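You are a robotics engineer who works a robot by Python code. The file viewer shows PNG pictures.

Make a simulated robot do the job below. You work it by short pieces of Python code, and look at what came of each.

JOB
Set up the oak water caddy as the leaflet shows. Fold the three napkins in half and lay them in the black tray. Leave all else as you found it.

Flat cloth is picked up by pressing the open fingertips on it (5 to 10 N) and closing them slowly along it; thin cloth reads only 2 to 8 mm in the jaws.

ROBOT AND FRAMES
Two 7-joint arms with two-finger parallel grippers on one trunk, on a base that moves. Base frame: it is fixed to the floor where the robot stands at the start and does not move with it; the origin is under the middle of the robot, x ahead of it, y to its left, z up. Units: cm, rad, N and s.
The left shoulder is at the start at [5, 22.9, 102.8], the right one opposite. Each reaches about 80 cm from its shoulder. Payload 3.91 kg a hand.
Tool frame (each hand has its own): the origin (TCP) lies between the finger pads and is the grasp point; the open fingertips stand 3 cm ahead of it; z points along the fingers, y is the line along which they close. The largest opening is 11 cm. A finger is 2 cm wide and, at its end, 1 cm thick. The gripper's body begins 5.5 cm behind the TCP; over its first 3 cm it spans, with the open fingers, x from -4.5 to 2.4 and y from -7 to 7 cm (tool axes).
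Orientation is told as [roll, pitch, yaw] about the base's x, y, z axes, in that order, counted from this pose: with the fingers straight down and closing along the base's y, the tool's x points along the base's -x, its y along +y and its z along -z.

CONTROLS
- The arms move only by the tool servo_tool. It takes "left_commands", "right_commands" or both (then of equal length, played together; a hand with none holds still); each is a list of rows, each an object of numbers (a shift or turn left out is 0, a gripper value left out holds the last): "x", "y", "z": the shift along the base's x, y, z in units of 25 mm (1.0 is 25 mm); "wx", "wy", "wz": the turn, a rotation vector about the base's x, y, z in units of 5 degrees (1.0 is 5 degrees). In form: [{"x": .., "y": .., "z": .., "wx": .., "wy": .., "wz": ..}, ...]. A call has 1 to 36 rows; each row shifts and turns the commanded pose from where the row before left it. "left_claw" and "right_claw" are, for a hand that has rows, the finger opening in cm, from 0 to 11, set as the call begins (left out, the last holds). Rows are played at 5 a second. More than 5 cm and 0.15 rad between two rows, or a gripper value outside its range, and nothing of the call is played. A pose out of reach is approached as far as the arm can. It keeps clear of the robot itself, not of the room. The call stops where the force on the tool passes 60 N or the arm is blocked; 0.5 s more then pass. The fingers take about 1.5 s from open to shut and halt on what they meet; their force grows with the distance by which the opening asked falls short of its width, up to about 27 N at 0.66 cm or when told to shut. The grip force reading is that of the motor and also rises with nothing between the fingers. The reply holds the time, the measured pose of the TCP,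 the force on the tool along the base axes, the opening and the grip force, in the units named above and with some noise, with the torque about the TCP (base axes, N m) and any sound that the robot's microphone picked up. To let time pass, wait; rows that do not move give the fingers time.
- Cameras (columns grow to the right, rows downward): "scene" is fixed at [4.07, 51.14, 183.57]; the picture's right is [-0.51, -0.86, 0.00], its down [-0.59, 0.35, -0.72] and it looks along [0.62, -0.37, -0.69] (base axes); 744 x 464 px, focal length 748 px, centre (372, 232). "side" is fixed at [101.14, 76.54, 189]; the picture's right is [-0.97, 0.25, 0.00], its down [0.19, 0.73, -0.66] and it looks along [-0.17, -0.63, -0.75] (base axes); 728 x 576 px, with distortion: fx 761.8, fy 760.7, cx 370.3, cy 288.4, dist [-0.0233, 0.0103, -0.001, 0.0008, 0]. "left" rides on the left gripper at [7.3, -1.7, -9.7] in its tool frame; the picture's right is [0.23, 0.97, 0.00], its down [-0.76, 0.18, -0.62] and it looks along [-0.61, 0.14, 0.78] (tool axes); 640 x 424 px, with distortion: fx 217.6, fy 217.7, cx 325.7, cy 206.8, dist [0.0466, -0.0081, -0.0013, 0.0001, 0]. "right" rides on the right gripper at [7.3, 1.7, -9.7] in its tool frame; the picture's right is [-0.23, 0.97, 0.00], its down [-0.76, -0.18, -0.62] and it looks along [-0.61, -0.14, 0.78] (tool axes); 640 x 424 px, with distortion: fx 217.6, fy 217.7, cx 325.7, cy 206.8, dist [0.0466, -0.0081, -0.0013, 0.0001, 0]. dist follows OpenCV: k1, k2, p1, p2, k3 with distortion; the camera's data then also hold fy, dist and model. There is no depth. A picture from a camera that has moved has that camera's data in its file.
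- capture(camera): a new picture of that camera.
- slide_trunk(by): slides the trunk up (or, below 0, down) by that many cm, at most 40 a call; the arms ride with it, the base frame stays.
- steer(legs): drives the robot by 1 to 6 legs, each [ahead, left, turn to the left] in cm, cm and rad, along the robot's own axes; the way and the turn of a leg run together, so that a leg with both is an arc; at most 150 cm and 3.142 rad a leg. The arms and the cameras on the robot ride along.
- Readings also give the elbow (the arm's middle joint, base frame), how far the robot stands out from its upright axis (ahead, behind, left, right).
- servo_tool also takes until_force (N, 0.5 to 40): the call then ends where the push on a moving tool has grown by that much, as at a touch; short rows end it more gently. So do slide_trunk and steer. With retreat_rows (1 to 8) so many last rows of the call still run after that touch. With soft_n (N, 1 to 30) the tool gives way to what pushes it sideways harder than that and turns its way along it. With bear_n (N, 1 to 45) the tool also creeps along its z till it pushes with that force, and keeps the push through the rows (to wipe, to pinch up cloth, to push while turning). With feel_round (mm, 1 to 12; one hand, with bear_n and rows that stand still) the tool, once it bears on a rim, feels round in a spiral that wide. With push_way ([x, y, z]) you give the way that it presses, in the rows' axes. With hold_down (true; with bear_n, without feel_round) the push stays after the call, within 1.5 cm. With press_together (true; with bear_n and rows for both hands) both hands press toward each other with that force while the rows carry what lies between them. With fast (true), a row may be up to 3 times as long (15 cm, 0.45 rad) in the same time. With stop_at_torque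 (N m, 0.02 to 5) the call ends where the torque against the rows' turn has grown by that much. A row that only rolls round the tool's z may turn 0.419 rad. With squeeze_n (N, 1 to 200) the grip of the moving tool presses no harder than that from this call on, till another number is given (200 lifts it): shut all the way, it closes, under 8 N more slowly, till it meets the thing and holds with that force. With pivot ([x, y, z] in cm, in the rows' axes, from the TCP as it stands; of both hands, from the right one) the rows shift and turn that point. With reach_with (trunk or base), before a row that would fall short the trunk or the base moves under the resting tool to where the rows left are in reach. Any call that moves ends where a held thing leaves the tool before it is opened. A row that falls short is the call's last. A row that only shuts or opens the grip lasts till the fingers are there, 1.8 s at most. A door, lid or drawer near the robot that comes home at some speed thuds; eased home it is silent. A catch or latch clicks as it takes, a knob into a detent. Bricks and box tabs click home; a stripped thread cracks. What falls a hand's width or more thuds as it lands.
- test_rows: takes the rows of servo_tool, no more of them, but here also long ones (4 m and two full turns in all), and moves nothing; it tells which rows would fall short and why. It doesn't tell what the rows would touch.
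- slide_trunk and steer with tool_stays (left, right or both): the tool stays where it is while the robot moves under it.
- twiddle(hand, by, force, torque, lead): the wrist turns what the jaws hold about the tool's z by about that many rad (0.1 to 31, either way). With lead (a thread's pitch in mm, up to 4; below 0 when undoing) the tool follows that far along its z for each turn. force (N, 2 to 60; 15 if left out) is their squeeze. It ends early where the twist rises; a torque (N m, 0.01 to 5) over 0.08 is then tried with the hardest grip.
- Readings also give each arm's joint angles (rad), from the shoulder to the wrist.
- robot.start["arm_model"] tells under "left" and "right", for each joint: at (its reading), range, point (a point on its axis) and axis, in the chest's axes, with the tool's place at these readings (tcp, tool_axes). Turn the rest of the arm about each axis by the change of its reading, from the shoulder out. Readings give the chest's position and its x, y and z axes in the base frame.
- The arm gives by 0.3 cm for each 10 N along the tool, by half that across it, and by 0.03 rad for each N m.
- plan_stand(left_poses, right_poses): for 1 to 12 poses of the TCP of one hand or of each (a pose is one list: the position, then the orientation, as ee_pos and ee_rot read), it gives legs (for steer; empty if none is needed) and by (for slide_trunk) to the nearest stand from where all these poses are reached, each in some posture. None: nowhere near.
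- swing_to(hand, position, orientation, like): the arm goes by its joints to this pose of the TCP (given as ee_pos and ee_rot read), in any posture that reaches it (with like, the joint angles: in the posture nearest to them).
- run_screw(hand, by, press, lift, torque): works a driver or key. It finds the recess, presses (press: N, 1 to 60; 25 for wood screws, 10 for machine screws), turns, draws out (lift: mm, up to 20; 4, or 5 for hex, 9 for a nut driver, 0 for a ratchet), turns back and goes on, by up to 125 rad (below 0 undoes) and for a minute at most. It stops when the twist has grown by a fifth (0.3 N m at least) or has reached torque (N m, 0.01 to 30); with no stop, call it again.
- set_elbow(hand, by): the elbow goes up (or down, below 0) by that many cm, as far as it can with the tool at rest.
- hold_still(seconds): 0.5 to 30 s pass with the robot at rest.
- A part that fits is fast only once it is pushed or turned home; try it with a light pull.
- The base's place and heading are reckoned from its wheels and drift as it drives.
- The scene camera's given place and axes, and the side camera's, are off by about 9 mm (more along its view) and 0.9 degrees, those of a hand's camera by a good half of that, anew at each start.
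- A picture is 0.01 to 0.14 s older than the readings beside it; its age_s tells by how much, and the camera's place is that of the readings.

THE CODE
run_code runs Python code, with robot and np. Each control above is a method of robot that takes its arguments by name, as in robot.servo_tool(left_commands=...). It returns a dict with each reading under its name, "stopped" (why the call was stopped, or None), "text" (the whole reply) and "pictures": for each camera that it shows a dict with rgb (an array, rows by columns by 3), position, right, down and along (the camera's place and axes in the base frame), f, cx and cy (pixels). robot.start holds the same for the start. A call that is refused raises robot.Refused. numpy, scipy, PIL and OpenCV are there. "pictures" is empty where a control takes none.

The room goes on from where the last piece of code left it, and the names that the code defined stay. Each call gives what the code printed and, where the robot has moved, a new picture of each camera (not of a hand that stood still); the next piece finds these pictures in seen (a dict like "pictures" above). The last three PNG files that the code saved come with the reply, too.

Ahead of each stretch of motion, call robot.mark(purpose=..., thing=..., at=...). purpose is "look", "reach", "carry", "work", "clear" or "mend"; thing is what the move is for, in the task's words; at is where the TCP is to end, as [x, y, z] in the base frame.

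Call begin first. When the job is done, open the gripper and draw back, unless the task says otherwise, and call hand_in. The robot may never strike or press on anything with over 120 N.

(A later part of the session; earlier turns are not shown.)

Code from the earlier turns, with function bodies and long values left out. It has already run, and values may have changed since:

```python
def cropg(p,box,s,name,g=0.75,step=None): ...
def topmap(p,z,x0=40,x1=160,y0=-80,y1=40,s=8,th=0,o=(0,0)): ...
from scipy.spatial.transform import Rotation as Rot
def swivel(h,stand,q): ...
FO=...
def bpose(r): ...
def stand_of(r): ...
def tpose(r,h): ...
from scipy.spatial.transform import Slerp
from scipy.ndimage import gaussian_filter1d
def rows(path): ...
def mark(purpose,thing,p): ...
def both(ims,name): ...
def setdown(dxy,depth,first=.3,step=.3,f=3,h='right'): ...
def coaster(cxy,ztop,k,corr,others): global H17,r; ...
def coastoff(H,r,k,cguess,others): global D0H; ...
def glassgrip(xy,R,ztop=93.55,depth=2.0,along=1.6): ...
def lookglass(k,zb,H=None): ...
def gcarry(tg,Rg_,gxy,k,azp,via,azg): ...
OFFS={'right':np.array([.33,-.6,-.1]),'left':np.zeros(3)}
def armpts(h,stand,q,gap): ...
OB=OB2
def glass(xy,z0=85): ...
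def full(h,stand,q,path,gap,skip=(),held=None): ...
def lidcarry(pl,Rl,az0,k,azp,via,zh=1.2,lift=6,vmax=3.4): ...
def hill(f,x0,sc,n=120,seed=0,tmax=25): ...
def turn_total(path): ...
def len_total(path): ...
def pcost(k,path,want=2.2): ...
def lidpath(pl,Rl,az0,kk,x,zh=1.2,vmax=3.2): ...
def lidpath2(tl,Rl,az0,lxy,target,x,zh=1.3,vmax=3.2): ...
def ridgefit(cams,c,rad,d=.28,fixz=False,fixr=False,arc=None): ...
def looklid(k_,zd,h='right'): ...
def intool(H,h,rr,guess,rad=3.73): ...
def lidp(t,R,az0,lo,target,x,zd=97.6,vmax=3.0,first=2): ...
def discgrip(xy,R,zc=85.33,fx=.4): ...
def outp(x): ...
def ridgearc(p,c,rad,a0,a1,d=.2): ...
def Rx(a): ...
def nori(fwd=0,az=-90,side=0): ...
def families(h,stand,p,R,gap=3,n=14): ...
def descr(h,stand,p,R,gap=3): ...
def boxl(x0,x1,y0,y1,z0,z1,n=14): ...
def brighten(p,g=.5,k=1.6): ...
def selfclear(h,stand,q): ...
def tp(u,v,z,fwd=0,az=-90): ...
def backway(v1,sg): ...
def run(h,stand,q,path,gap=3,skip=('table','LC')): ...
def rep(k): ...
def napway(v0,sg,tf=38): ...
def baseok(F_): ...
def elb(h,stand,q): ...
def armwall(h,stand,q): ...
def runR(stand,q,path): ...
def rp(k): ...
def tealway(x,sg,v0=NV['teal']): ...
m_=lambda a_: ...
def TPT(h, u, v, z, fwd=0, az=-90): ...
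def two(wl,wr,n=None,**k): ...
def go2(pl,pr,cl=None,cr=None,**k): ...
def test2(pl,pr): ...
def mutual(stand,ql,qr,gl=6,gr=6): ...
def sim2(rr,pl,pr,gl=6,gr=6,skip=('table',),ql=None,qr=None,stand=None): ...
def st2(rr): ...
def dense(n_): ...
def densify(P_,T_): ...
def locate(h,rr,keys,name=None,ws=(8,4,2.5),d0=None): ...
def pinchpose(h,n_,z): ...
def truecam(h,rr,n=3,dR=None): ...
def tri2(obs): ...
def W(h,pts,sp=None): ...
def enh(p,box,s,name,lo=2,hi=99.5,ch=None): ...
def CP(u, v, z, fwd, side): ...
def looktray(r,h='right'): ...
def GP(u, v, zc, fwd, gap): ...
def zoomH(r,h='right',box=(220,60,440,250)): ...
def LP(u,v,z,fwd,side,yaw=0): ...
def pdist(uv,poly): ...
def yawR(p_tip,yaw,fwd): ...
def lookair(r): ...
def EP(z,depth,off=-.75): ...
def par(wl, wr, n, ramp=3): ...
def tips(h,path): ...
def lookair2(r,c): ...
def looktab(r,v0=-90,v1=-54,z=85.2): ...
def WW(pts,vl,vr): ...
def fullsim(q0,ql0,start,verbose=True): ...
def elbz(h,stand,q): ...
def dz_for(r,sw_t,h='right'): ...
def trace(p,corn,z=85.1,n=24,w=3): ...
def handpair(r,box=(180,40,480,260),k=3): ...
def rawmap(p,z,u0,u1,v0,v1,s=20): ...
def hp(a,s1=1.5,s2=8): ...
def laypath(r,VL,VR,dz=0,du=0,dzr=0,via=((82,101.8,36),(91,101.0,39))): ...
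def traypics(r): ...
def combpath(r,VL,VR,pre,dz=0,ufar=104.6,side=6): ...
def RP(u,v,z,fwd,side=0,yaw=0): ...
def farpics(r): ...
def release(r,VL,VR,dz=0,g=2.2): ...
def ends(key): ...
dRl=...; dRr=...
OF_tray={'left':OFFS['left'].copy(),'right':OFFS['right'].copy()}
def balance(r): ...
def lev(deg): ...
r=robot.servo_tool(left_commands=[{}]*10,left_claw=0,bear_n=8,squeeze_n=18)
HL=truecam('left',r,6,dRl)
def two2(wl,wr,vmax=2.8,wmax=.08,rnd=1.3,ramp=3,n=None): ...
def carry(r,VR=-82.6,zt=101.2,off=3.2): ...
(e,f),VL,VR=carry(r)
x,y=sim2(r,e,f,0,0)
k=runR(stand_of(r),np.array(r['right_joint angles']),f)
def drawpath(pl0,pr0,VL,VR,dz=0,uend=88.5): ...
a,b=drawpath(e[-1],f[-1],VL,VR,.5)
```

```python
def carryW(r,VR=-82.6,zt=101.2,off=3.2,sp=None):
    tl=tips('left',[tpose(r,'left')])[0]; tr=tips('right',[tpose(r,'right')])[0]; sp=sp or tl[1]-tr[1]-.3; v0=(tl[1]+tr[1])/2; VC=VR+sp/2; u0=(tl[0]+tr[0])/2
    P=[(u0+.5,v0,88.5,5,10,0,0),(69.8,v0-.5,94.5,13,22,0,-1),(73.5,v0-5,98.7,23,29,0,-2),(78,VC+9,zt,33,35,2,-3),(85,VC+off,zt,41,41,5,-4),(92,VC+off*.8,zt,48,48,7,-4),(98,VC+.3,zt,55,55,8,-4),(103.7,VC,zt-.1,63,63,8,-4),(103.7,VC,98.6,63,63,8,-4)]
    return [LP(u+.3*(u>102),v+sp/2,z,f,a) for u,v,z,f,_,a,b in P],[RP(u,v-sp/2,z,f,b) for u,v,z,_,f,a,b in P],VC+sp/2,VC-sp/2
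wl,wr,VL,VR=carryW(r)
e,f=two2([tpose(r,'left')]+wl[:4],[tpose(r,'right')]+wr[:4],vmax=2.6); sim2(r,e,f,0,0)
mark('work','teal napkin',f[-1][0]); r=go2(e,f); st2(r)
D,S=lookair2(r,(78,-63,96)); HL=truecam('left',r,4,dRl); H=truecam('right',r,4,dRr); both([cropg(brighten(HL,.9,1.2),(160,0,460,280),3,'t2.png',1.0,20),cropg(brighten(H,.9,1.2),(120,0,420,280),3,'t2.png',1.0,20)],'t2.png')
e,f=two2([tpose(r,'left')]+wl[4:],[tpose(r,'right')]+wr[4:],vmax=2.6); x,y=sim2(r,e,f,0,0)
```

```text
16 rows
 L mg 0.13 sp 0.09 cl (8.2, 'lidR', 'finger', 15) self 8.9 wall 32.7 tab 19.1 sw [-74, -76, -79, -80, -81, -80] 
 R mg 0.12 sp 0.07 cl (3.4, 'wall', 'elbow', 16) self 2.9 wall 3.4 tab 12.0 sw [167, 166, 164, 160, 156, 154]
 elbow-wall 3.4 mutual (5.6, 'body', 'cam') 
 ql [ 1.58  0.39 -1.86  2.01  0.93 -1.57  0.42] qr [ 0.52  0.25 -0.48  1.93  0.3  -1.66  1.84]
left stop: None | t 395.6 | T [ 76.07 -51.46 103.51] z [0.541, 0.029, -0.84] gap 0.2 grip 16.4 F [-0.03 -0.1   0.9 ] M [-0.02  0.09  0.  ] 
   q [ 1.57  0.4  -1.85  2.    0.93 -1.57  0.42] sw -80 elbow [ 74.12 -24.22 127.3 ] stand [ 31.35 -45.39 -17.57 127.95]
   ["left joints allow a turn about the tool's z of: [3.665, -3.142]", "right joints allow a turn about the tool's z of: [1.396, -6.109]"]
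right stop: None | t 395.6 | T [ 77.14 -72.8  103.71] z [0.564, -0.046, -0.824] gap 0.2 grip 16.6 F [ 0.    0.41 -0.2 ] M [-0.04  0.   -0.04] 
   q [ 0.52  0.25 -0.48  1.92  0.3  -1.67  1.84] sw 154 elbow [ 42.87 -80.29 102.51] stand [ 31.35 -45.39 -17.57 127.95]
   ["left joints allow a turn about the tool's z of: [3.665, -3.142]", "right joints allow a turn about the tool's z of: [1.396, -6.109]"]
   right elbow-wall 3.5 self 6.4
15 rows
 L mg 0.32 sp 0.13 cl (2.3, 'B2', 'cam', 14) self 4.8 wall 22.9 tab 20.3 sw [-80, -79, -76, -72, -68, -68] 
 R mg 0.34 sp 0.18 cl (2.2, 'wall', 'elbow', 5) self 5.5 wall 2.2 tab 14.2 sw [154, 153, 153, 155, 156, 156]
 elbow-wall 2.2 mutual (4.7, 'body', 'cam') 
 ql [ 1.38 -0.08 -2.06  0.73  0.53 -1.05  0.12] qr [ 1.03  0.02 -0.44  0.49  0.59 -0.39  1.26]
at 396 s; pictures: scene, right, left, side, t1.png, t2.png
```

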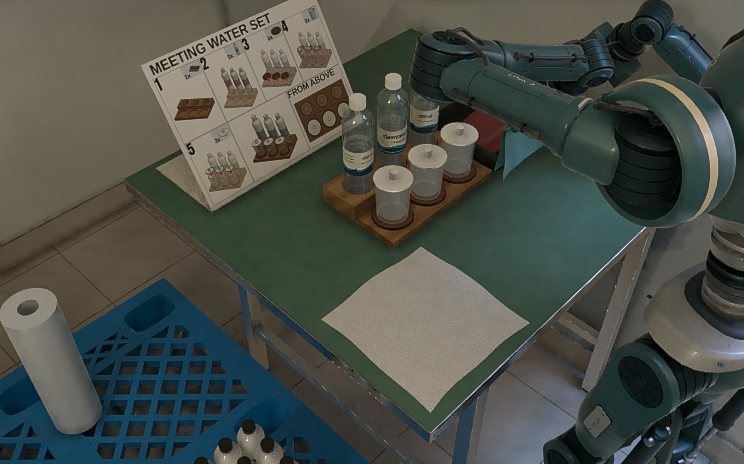

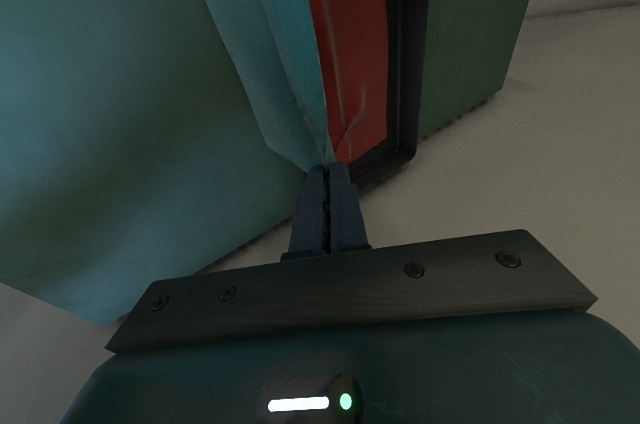

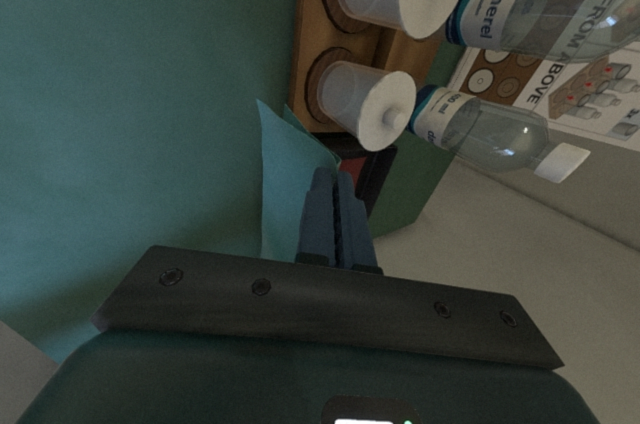

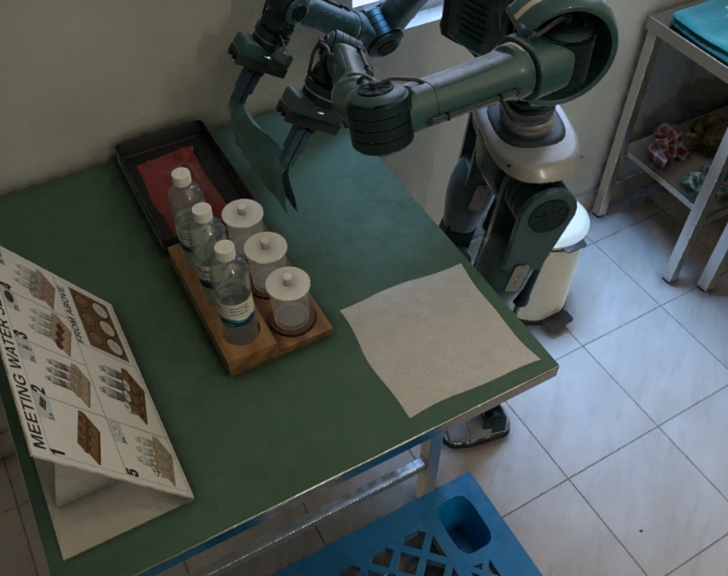

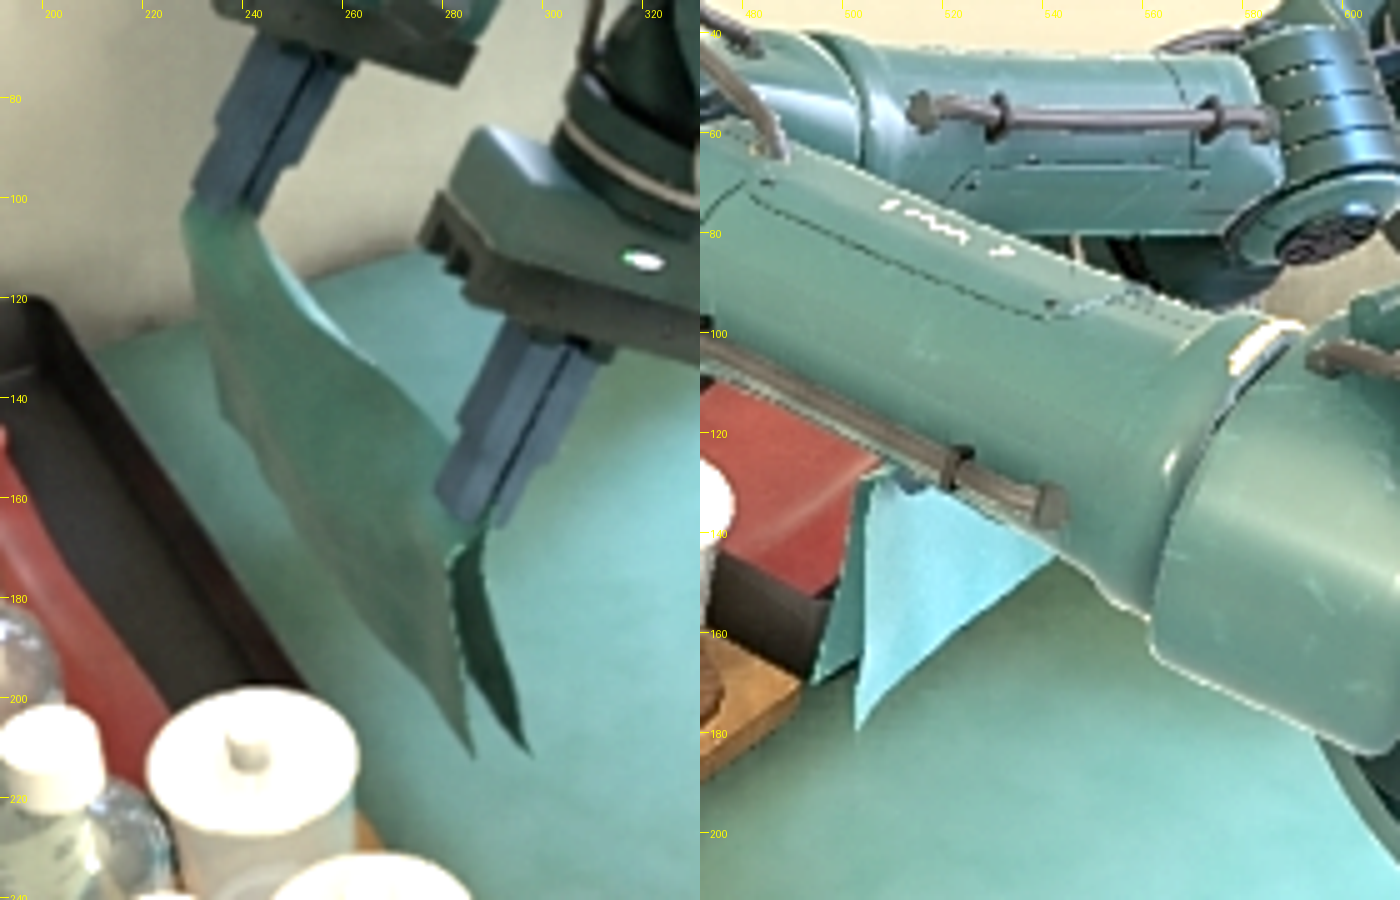

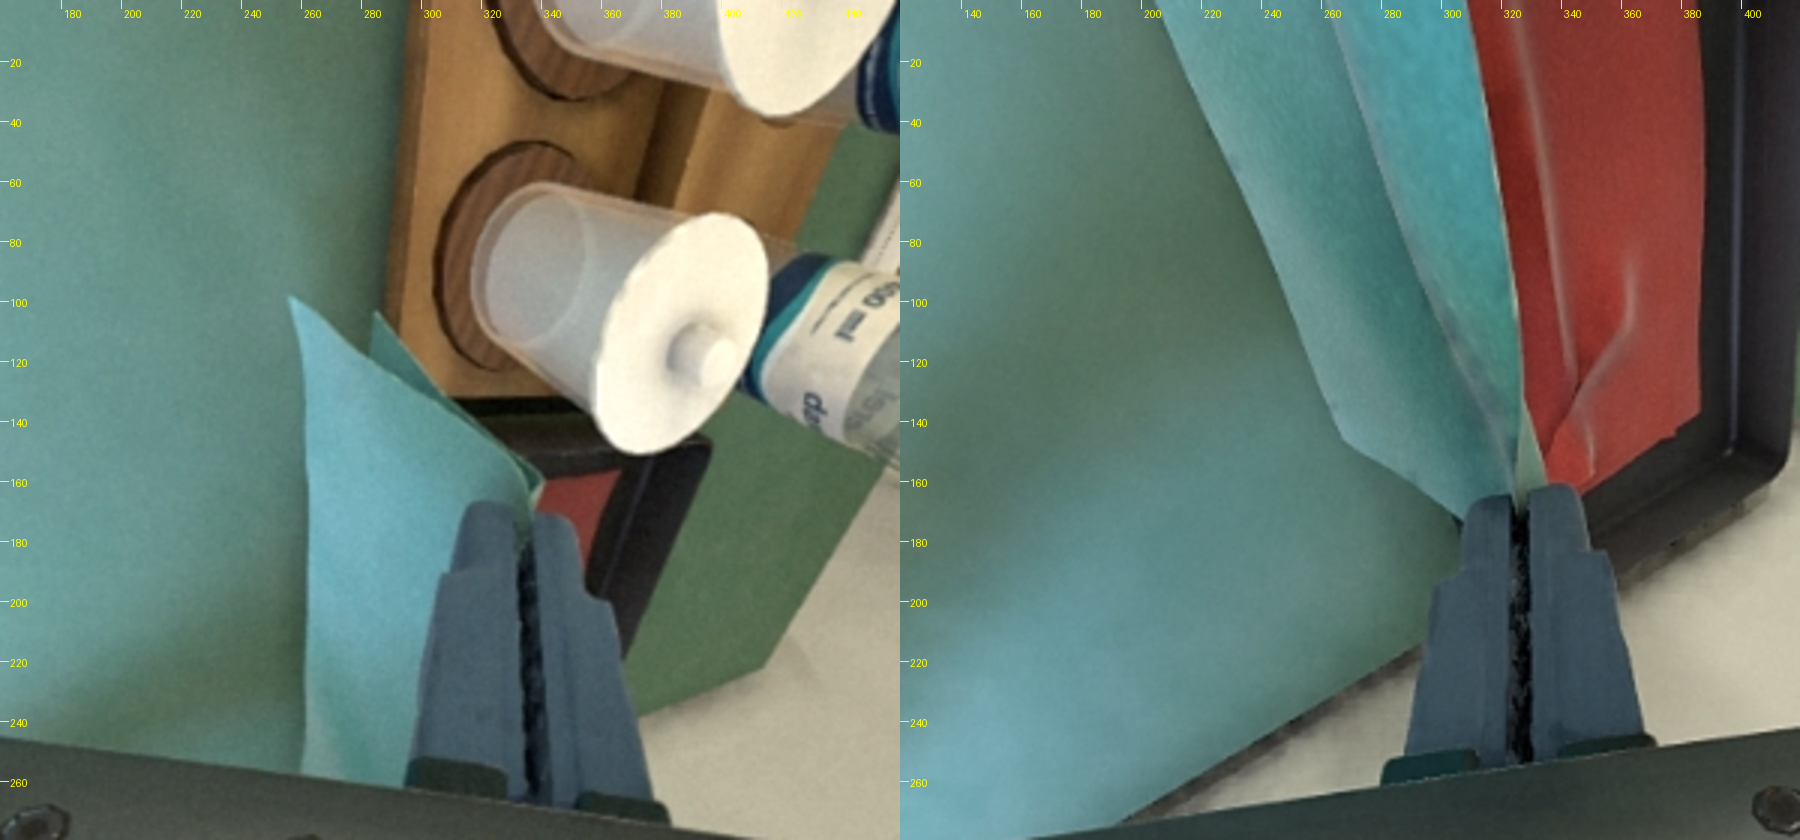

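```python
print('nearL',tri2([(D,(297.5,212)),(S,(503,179)),(HL,(256,97))]),'farL',tri2([(D,(286,212)),(S,(493.5,170)),(HL,(284,103))]),tips('left',[tpose(r,'left')]))
mark('carry','teal napkin',f[-1][0]); r=go2(e,f); st2(r); D,S,HL,H=farpics(r)
```

```text
nearL (array([ 77.  , -49.87,  90.19]), [0.24, 0.04, 0.24]) farL (array([ 79.32, -49.92,  91.1 ]), [0.26, 0.1, 0.27]) [[ 78.04 -51.84 100.97]]
left stop: None | t 399.2 | T [100.99 -60.58 100.01] z [0.892, 0.065, -0.448] gap 0.2 grip 16.6 F [-0.05 -0.19  1.1 ] M [-0.02  0.14  0.02] 
   q [ 1.37 -0.08 -2.04  0.73  0.51 -1.05  0.12] sw -69 elbow [ 70.28 -38.22 121.09] stand [ 31.37 -45.39 -17.57 128.16]
   ["left joints allow a turn about the tool's z of: [3.316, -3.316]", "right joints allow a turn about the tool's z of: [3.316, -6.283]"]
right stop: None | t 399.2 | T [101.8  -81.8  100.38] z [0.895, -0.033, -0.444] gap 0.2 grip 17.7 F [-0.41  0.42 -0.3 ] M [-0.02 -0.04 -0.05] 
   q [ 1.02  0.02 -0.42  0.5   0.58 -0.38  1.25] sw 158 elbow [ 55.36 -76.71 113.39] stand [ 31.37 -45.39 -17.57 128.16]
   ["left joints allow a turn about the tool's z of: [3.316, -3.316]", "right joints allow a turn about the tool's z of: [3.316, -6.283]"]
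   right elbow-wall 6.2 self 5.5
at 400 s; pictures: scene, right, left, side, t2.png, t1.png
```

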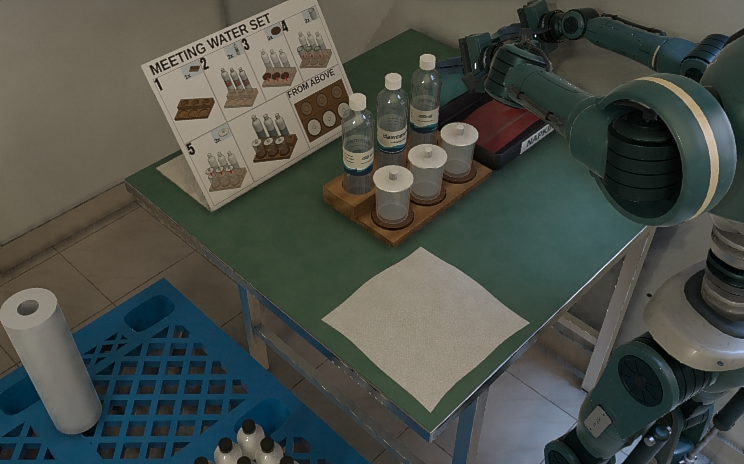

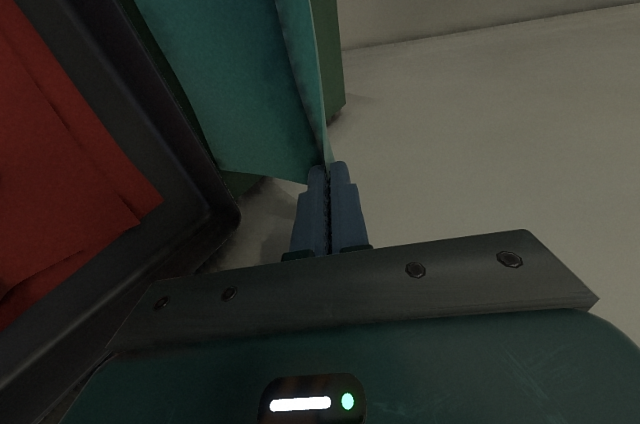

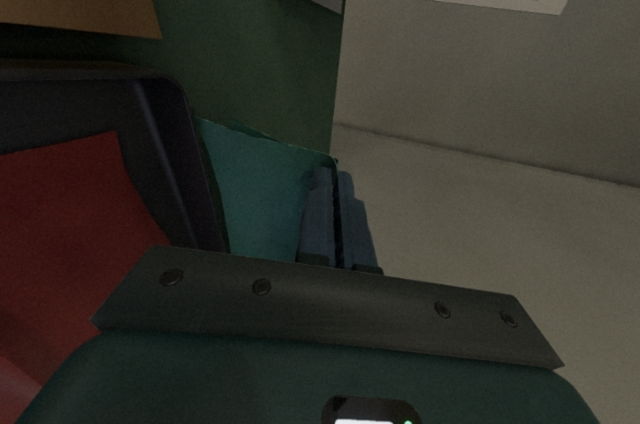

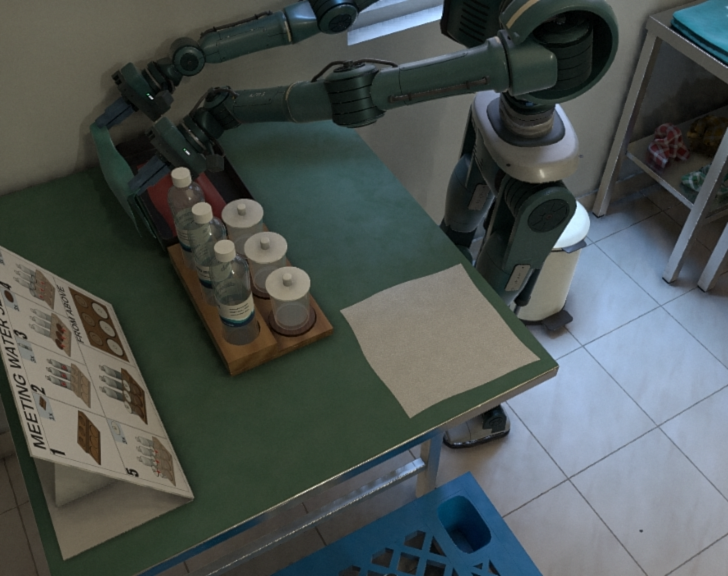

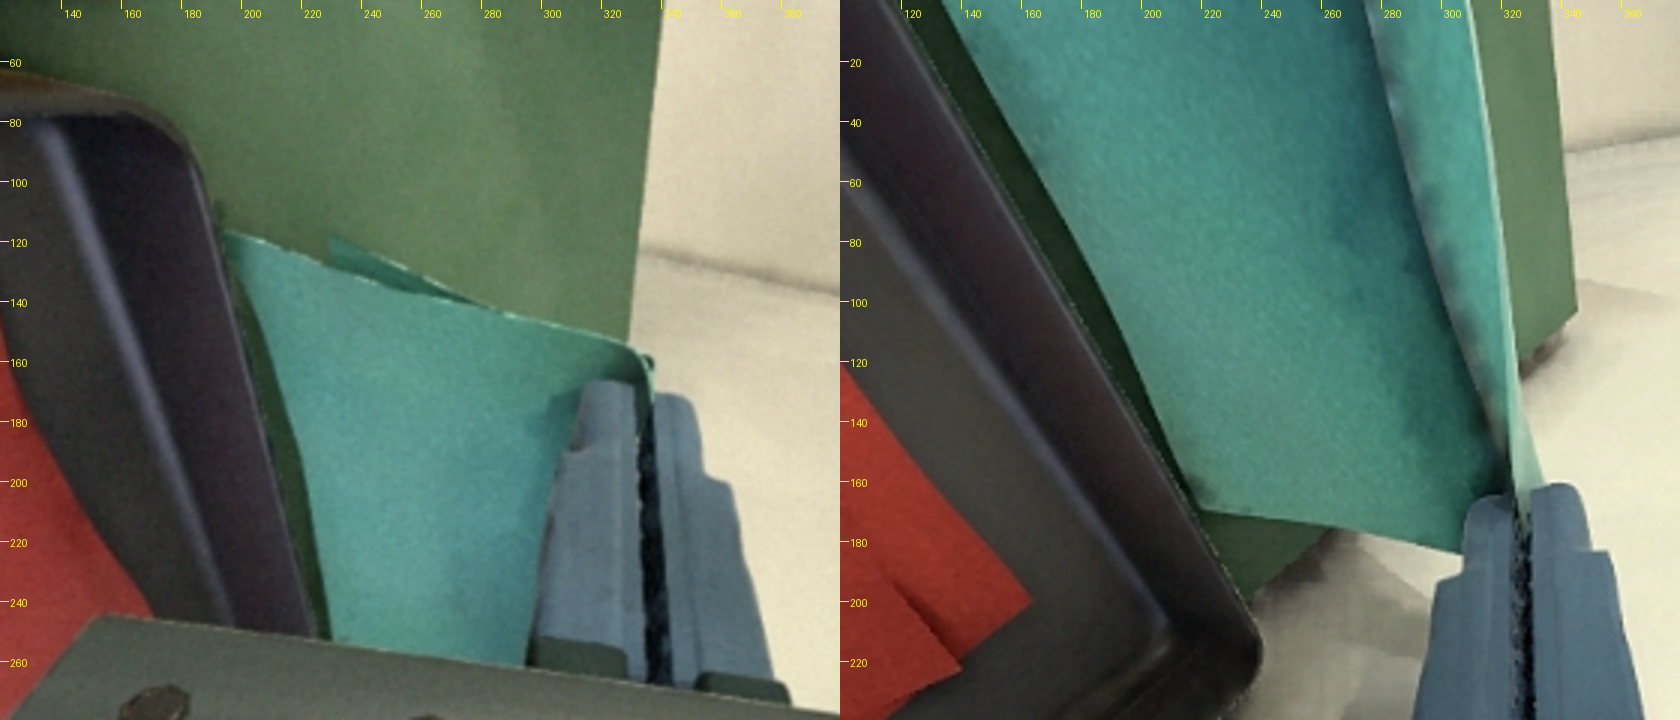

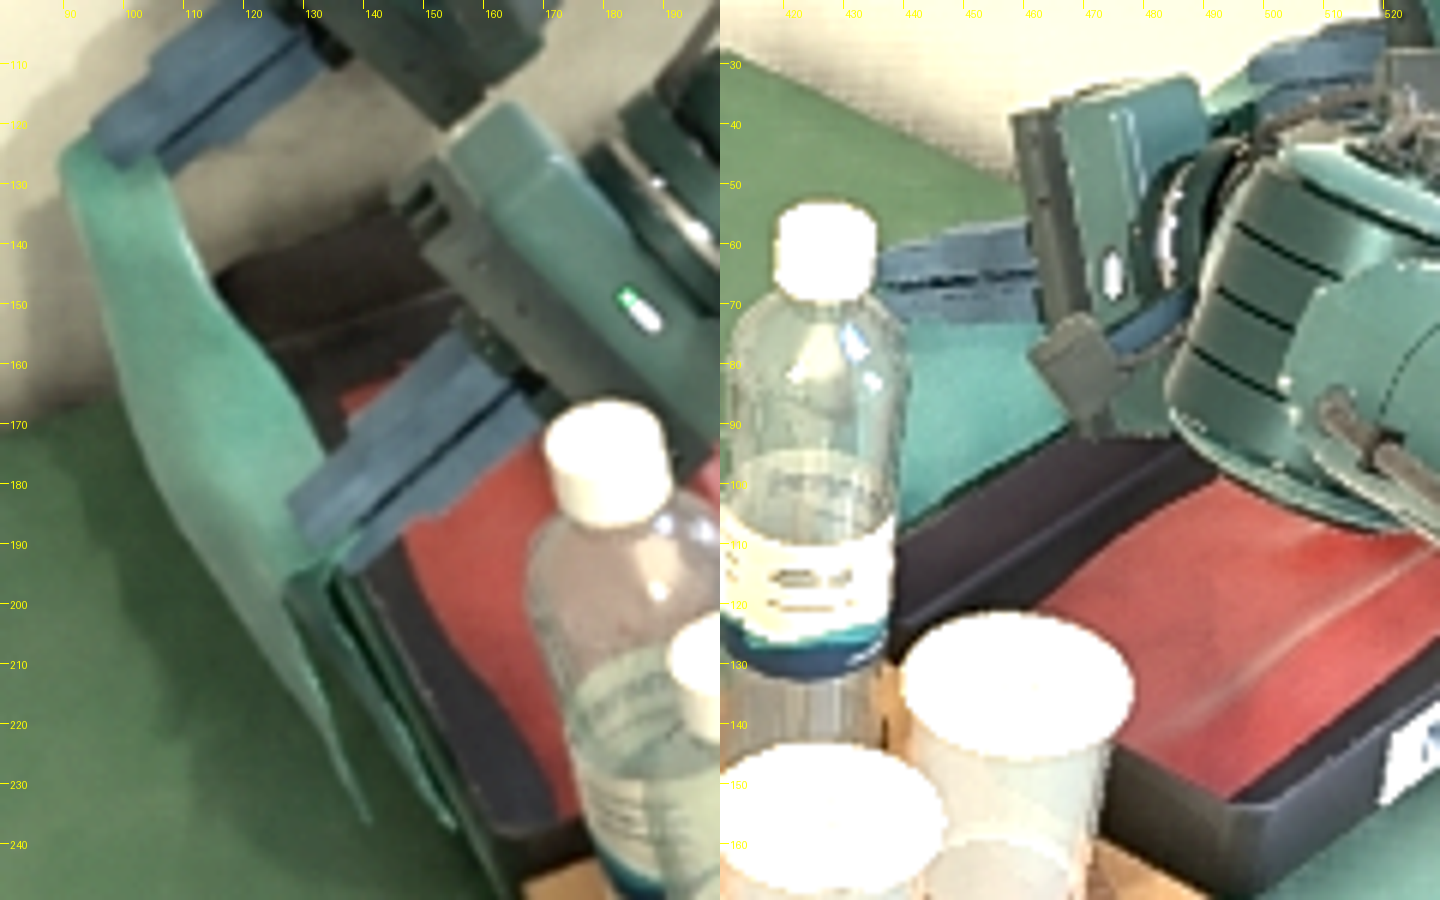

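```python
import inspect
print(tpose(r,'left'),tpose(r,'right'),VL,VR)
print(r['text'])
```

```text
(array([100.99, -60.58, 100.01]), array([[-0.  ,  0.45,  0.89],
       [ 0.99, -0.12,  0.07],
       [ 0.14,  0.88, -0.45]])) (array([101.8 , -81.8 , 100.38]), array([[ 0.  ,  0.45,  0.9 ],
       [ 1.  ,  0.06, -0.03],
       [-0.07,  0.89, -0.44]])) -60.865557147693174 -82.6
clock: 399.2
left_ee_pos: [112.94, -33.36, 100.01]
left_ee_rot: [1.101, 0.141, -1.316]
left_force: [0.0, -0.2, 1.1]
left_ft_torque: [-0.05, 0.13, 0.02]
left_finger_gap: 0.2
left_grasp_force: 16.6
left_joint angles: [1.37, -0.082, -2.039, 0.726, 0.513, -1.052, 0.117]
left_elbow: [77.61, -19.41, 121.09]
right_ee_pos: [119.04, -53.71, 100.38]
right_ee_rot: [1.109, -0.072, -1.319]
right_force: [-0.5, 0.3, -0.3]
right_ft_torque: [-0.01, -0.04, -0.05]
right_finger_gap: 0.2
right_grasp_force: 17.7
right_joint angles: [1.019, 0.016, -0.417, 0.497, 0.576, -0.379, 1.251]
right_elbow: [72.8, -60.41, 113.39]
left joints allow a turn about the tool's z of: [3.316, -3.316]
right joints allow a turn about the tool's z of: [3.316, -6.283]
trunk travel left (down, up): [-50.0, 0.3]
robot x, y, heading: [41.92, -35.94, -0.055]
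stands out: [81.0, 30.0, 30.0, 30.0]
chest position: [41.74, -36.09, 128.16]
chest axes: [[0.9986, -0.0536, -0.0001], [0.0536, 0.9986, 0.0001], [0.0001, -0.0001, 1.0]]
stops so far: 3
at 400 s; pictures: none, as the robot has not moved
```

```python
a,b=drawpath(tpose(r,'left'),tpose(r,'right'),VL,VR,dz=.5)
qq=sim2(r,a,b,.2,.2)
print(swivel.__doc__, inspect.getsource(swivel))
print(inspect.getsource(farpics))
farpics(r)
```

```text
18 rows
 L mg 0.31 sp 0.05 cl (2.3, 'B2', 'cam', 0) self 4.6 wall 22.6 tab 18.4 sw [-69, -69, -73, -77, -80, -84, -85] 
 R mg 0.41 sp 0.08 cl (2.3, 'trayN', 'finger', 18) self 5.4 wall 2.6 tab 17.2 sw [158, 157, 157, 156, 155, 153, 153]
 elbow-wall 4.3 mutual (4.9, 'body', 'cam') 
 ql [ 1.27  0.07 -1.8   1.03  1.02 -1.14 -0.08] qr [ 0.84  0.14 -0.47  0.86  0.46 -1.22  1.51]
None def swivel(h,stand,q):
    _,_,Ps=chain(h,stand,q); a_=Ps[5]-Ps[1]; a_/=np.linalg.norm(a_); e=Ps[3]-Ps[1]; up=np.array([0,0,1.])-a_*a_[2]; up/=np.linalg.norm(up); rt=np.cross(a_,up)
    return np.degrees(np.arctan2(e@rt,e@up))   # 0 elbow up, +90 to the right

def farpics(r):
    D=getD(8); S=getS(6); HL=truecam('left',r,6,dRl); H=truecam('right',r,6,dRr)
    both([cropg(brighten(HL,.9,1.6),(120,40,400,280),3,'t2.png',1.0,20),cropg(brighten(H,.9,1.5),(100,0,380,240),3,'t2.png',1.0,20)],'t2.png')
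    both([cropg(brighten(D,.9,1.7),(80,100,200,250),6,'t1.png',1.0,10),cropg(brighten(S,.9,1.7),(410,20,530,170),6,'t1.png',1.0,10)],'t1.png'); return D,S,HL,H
at 400 s; pictures: t2.png, t1.png
```

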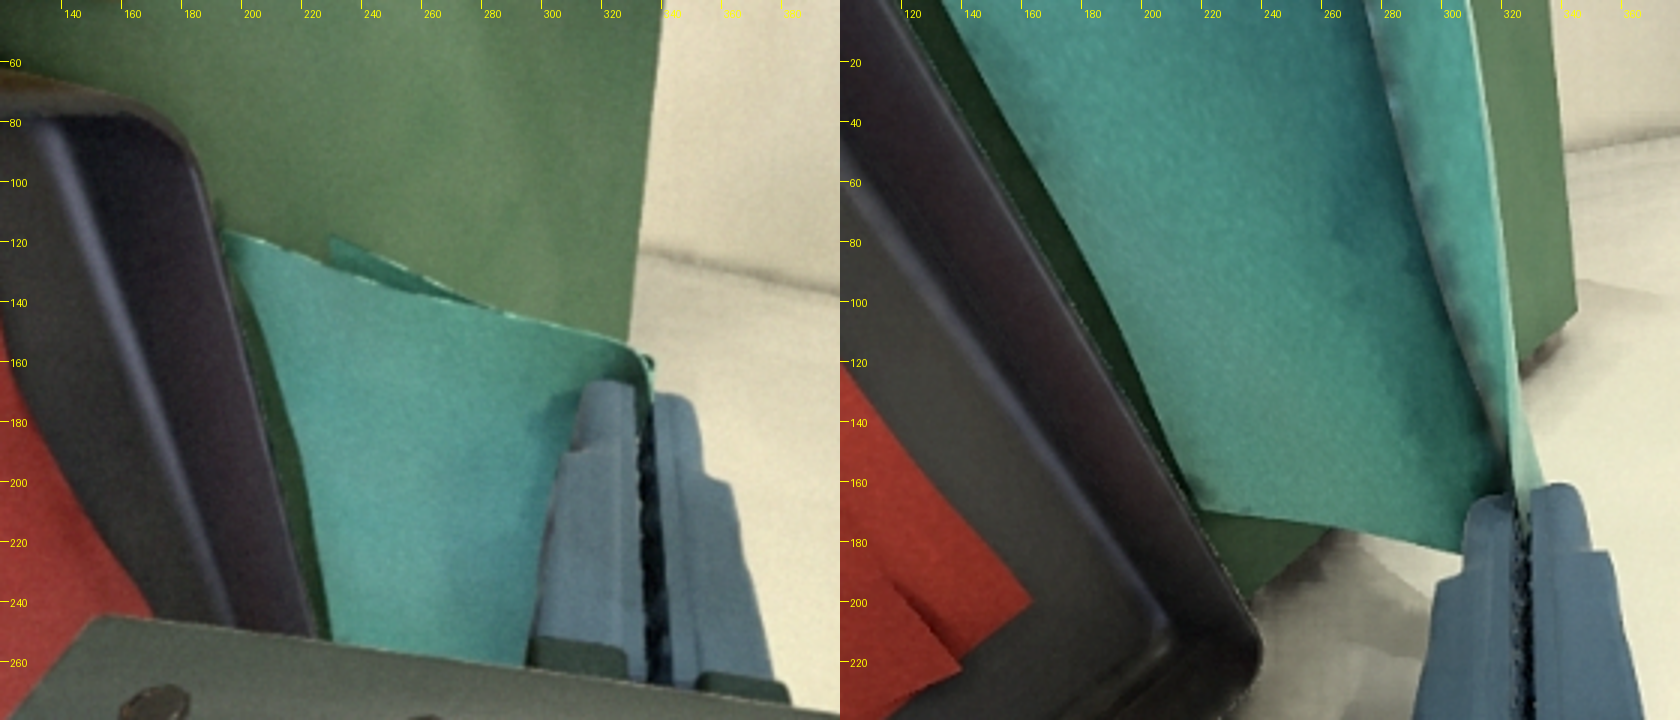

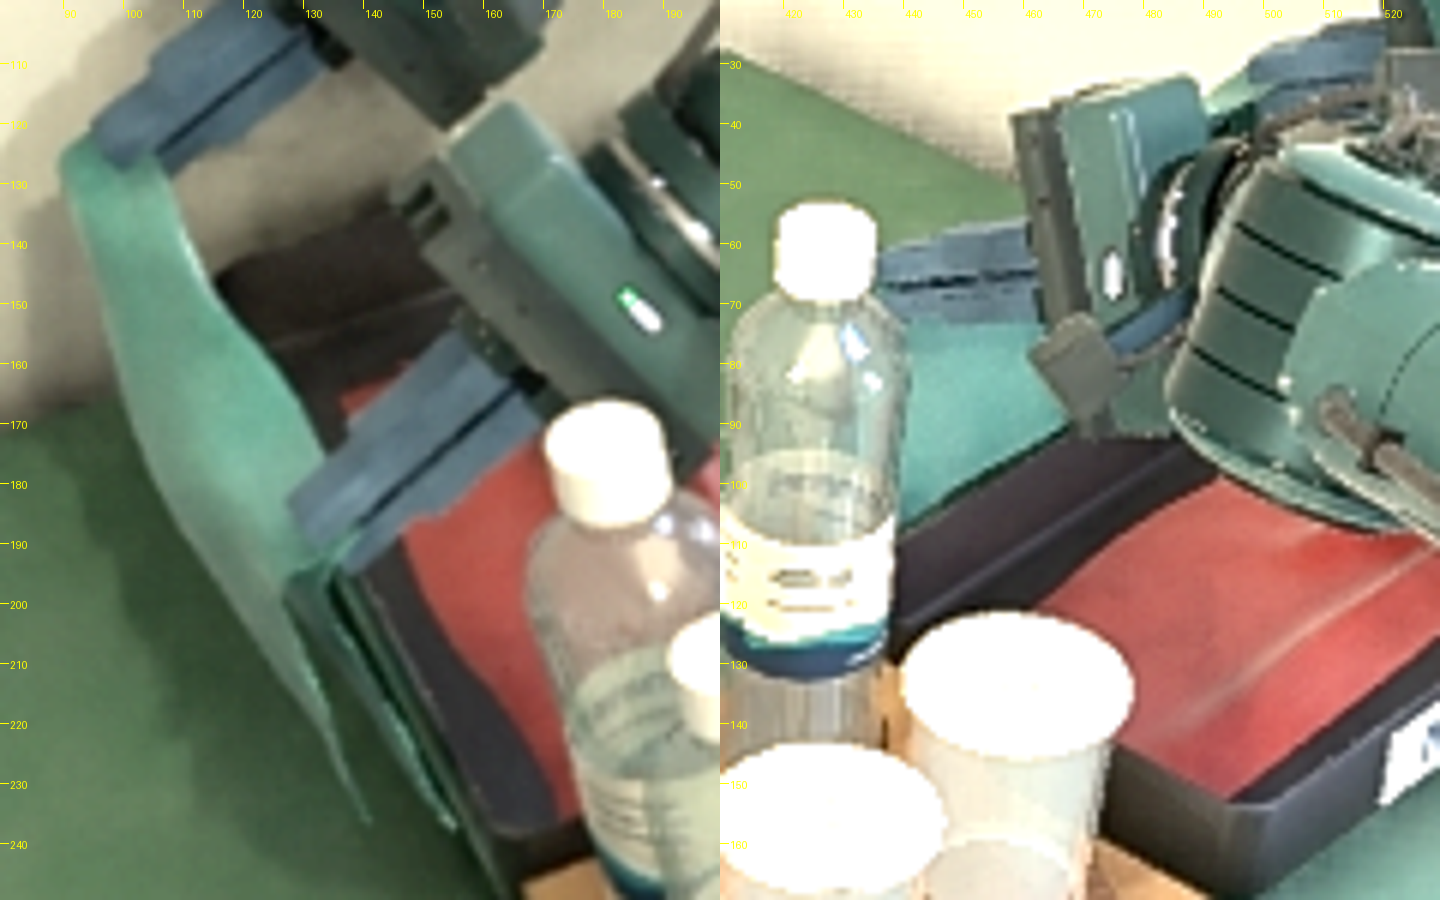

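```python
mark('carry','teal napkin',a[-1][0])
r=go2(a,b)
print(r['stopped'],r['left_force'],r['right_force'],r['left_finger_gap'],r['right_finger_gap'],tips('left',[tpose(r,'left')]),tips('right',[tpose(r,'right')]),swivel('right',stand_of(r),np.array(r['right_joint angles'])))
D,S,HL,H=traypics(r)
```

```text
None [0.3, 0.2, 1.1] [0.0, 0.0, -0.1] 0.2 0.2 [[ 88.53 -60.85  87.17]] [[ 88.5  -82.51  87.16]] 152.0389352704501
at 404 s; pictures: scene, right, left, side, t2.png, t1.png
```

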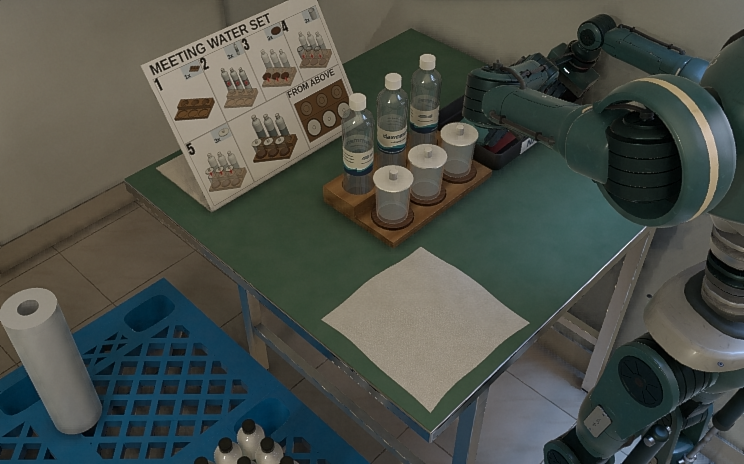

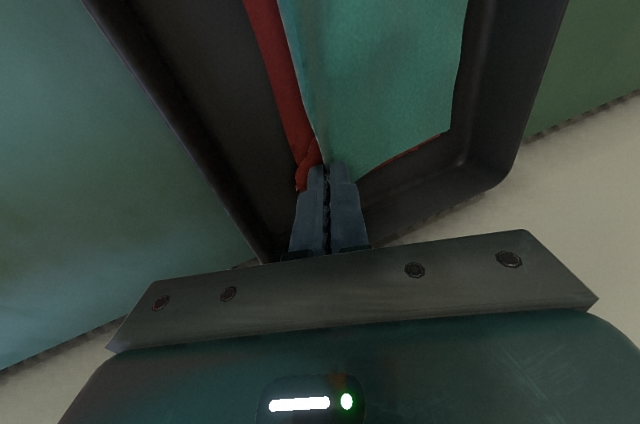

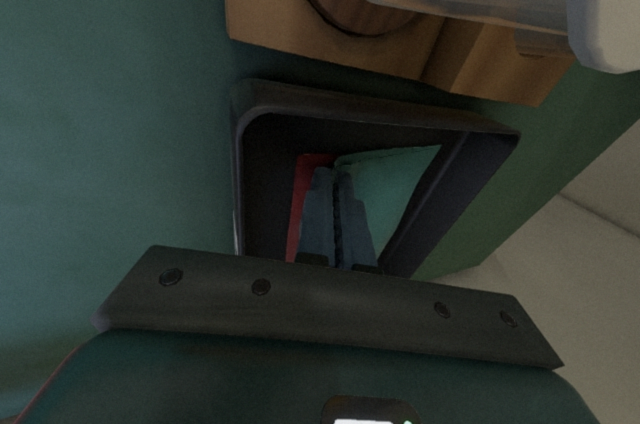

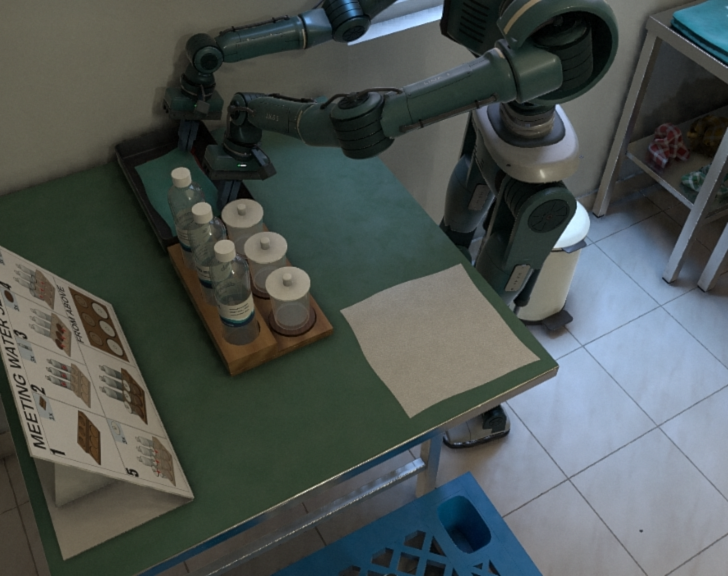

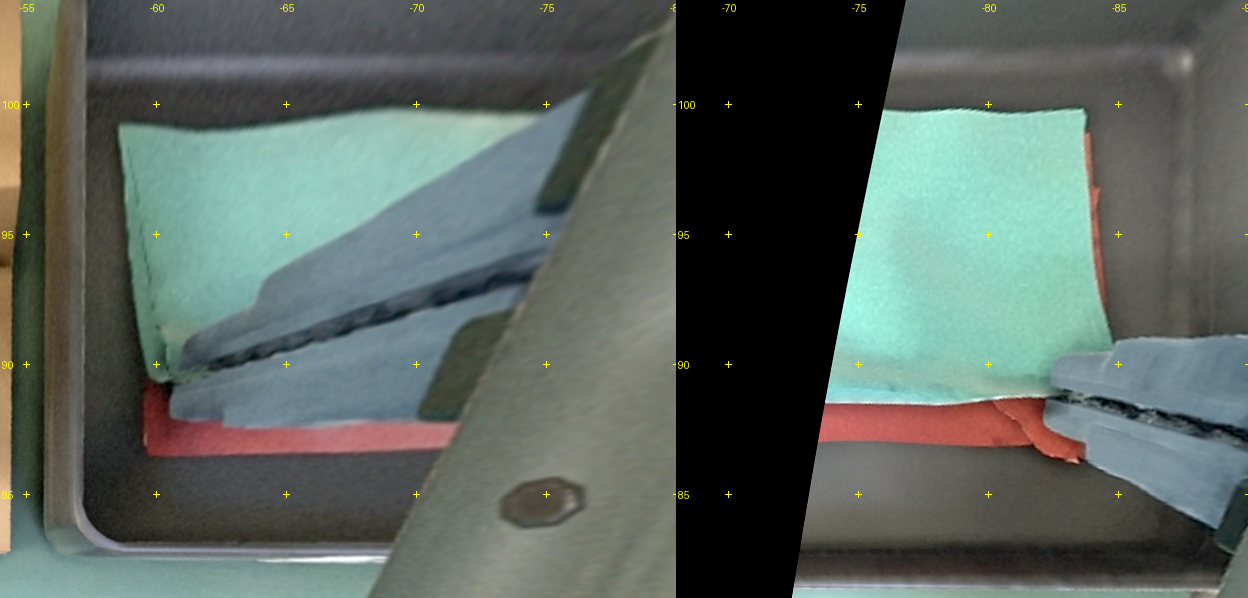

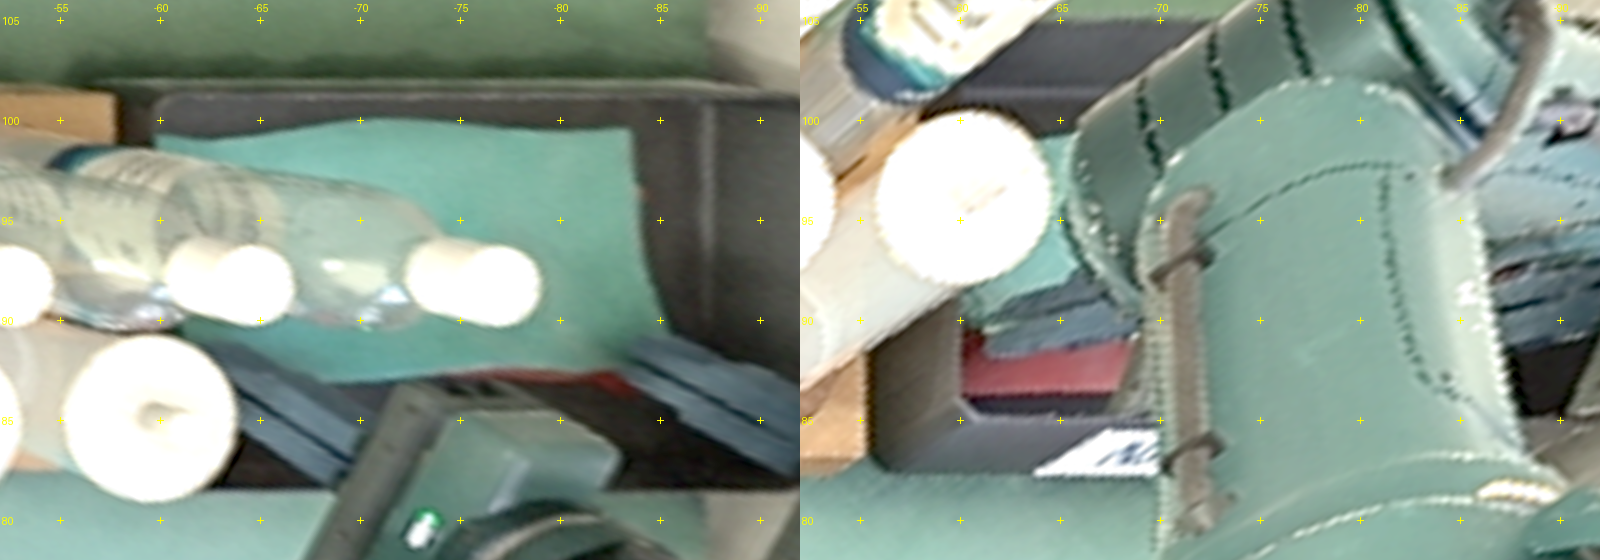

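```python
a,b=release(r,VL,VR,.5)
qq=sim2(r,a,b,2.2,2.2)
```

```text
10 rows
 L mg 0.47 sp 0.05 cl (1.1, 'trayN', 'finger', 3) self 6.0 wall 24.3 tab 19.2 sw [-84, -84, -84, -84] 
 R mg 0.50 sp 0.07 cl (1.1, 'trayN', 'finger', 3) self 6.2 wall 1.4 tab 16.7 sw [152, 151, 151, 150]
 elbow-wall 1.4 mutual (6.6, 'body', 'cam') 
 ql [ 1.42  0.16 -1.79  1.36  1.07 -1.32  0.07] qr [ 0.76  0.27 -0.45  1.29  0.5  -1.51  1.62]
at 404 s; pictures: none, as the robot has not moved
```

```python
print({k:v for k,v in OB.items()}); print(FO)
F=stand_of(r); print(F,bpose(r),baseok(F))
```

```text
{'B1': ('bot', np.float64(97.22817275210356), np.float64(-39.639569623258446), 86), 'B2': ('bot', np.float64(97.22676665761547), np.float64(-49.16357341123907), 86), 'B3': ('bot', np.float64(97.2310128195341), np.float64(-30.132704678779092), 86), 'GL': ('cyl', np.float64(87.95438868097318), np.float64(-30.033091653714667), 3.4, 87, 95.6), 'GM': ('cyl', np.float64(88.08667040215977), np.float64(-49.07831015154656), 3.4, 87, 95.6), 'GR': ('cyl', np.float64(87.92010968489548), np.float64(-39.500728198911425), 3.4, 87, 95.6), 'LA': ('cyl', 200, 200, 1, 0, 1), 'LB': ('cyl', 200, 200, 1, 0, 1), 'LC': ('cyl', 200, 200, 1, 0, 1), 'table': ('box', 52.8, 135.5, -88.4, -0.7, 80, 85), 'wall': ('box', -100, 200, -120, -90.5, 0, 250), 'back': ('box', 140, 200, -120, 100, 0, 250), 'cadH': ('box', 92.9, 101.7, -54.5, -24.8, 85, 88.95), 'cadL': ('box', 82.8, 93, -54.5, -24.8, 85, 87.0), 'leaf': ('leaf',), 'lidM': ('cyl', np.float64(87.92010968489548), np.float64(-39.500728198911425), 3.76, 95.55, 96.0), 'knobM': ('cyl', np.float64(87.92010968489548), np.float64(-39.500728198911425), 0.8, 96, 97.7), 'lidR': ('cyl', np.float64(88.08667040215977), np.float64(-49.07831015154656), 3.76, 95.55, 96.0), 'knobR': ('cyl',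 np.float64(88.08667040215977), np.float64(-49.07831015154656), 0.8, 96, 97.7), 'trayN': ('box', 82.6, 83.0, -88, -56, 85, 89.2), 'trayF': ('box', 101.6, 102, -88, -56, 85, 89.2), 'trayL': ('box', 82.6, 102, -56.4, -56, 85, 89.2), 'trayR': ('box', 82.6, 102, -88, -87.6, 85, 89.2), 'lidL': ('cyl', np.float64(87.95438868097318), np.float64(-30.033091653714667), 3.76, 95.55, 96.0), 'knobL': ('cyl', np.float64(87.95438868097318), np.float64(-30.033091653714667), 0.8, 96, 97.7)}
{'bin': ('cyl', -7.5, -68.3, 12.2, 0, 38), 'pedal': ('cyl', -8.9, -53, 5, 0, 6), 'legL': ('box', 57.3, 61.7, -25.7, -21.3, 0, 80), 'legR': ('box', 57.3, 61.7, -88, -83, 0, 80), 'pallet': ('box', 49.9, 170, -18.3, 60, 0, 15), 'wall': ('box', -100, 200, -120, -89, 0, 250), 'top': ('box', 52.8, 135, -88.4, -0.7, 81.3, 85), 'apron': ('box', 57.3, 131, -86, -22, 73, 82)}
(np.float64(31.371764363016883), np.float64(-45.400991186882074), np.float64(-17.57241098790947), np.float64(128.02)) [ 31.59 -45.28  -0.31] {'bin': 2.9, 'legL': 2.6, 'wall': 13.6}
at 404 s; pictures: none, as the robot has not moved
```

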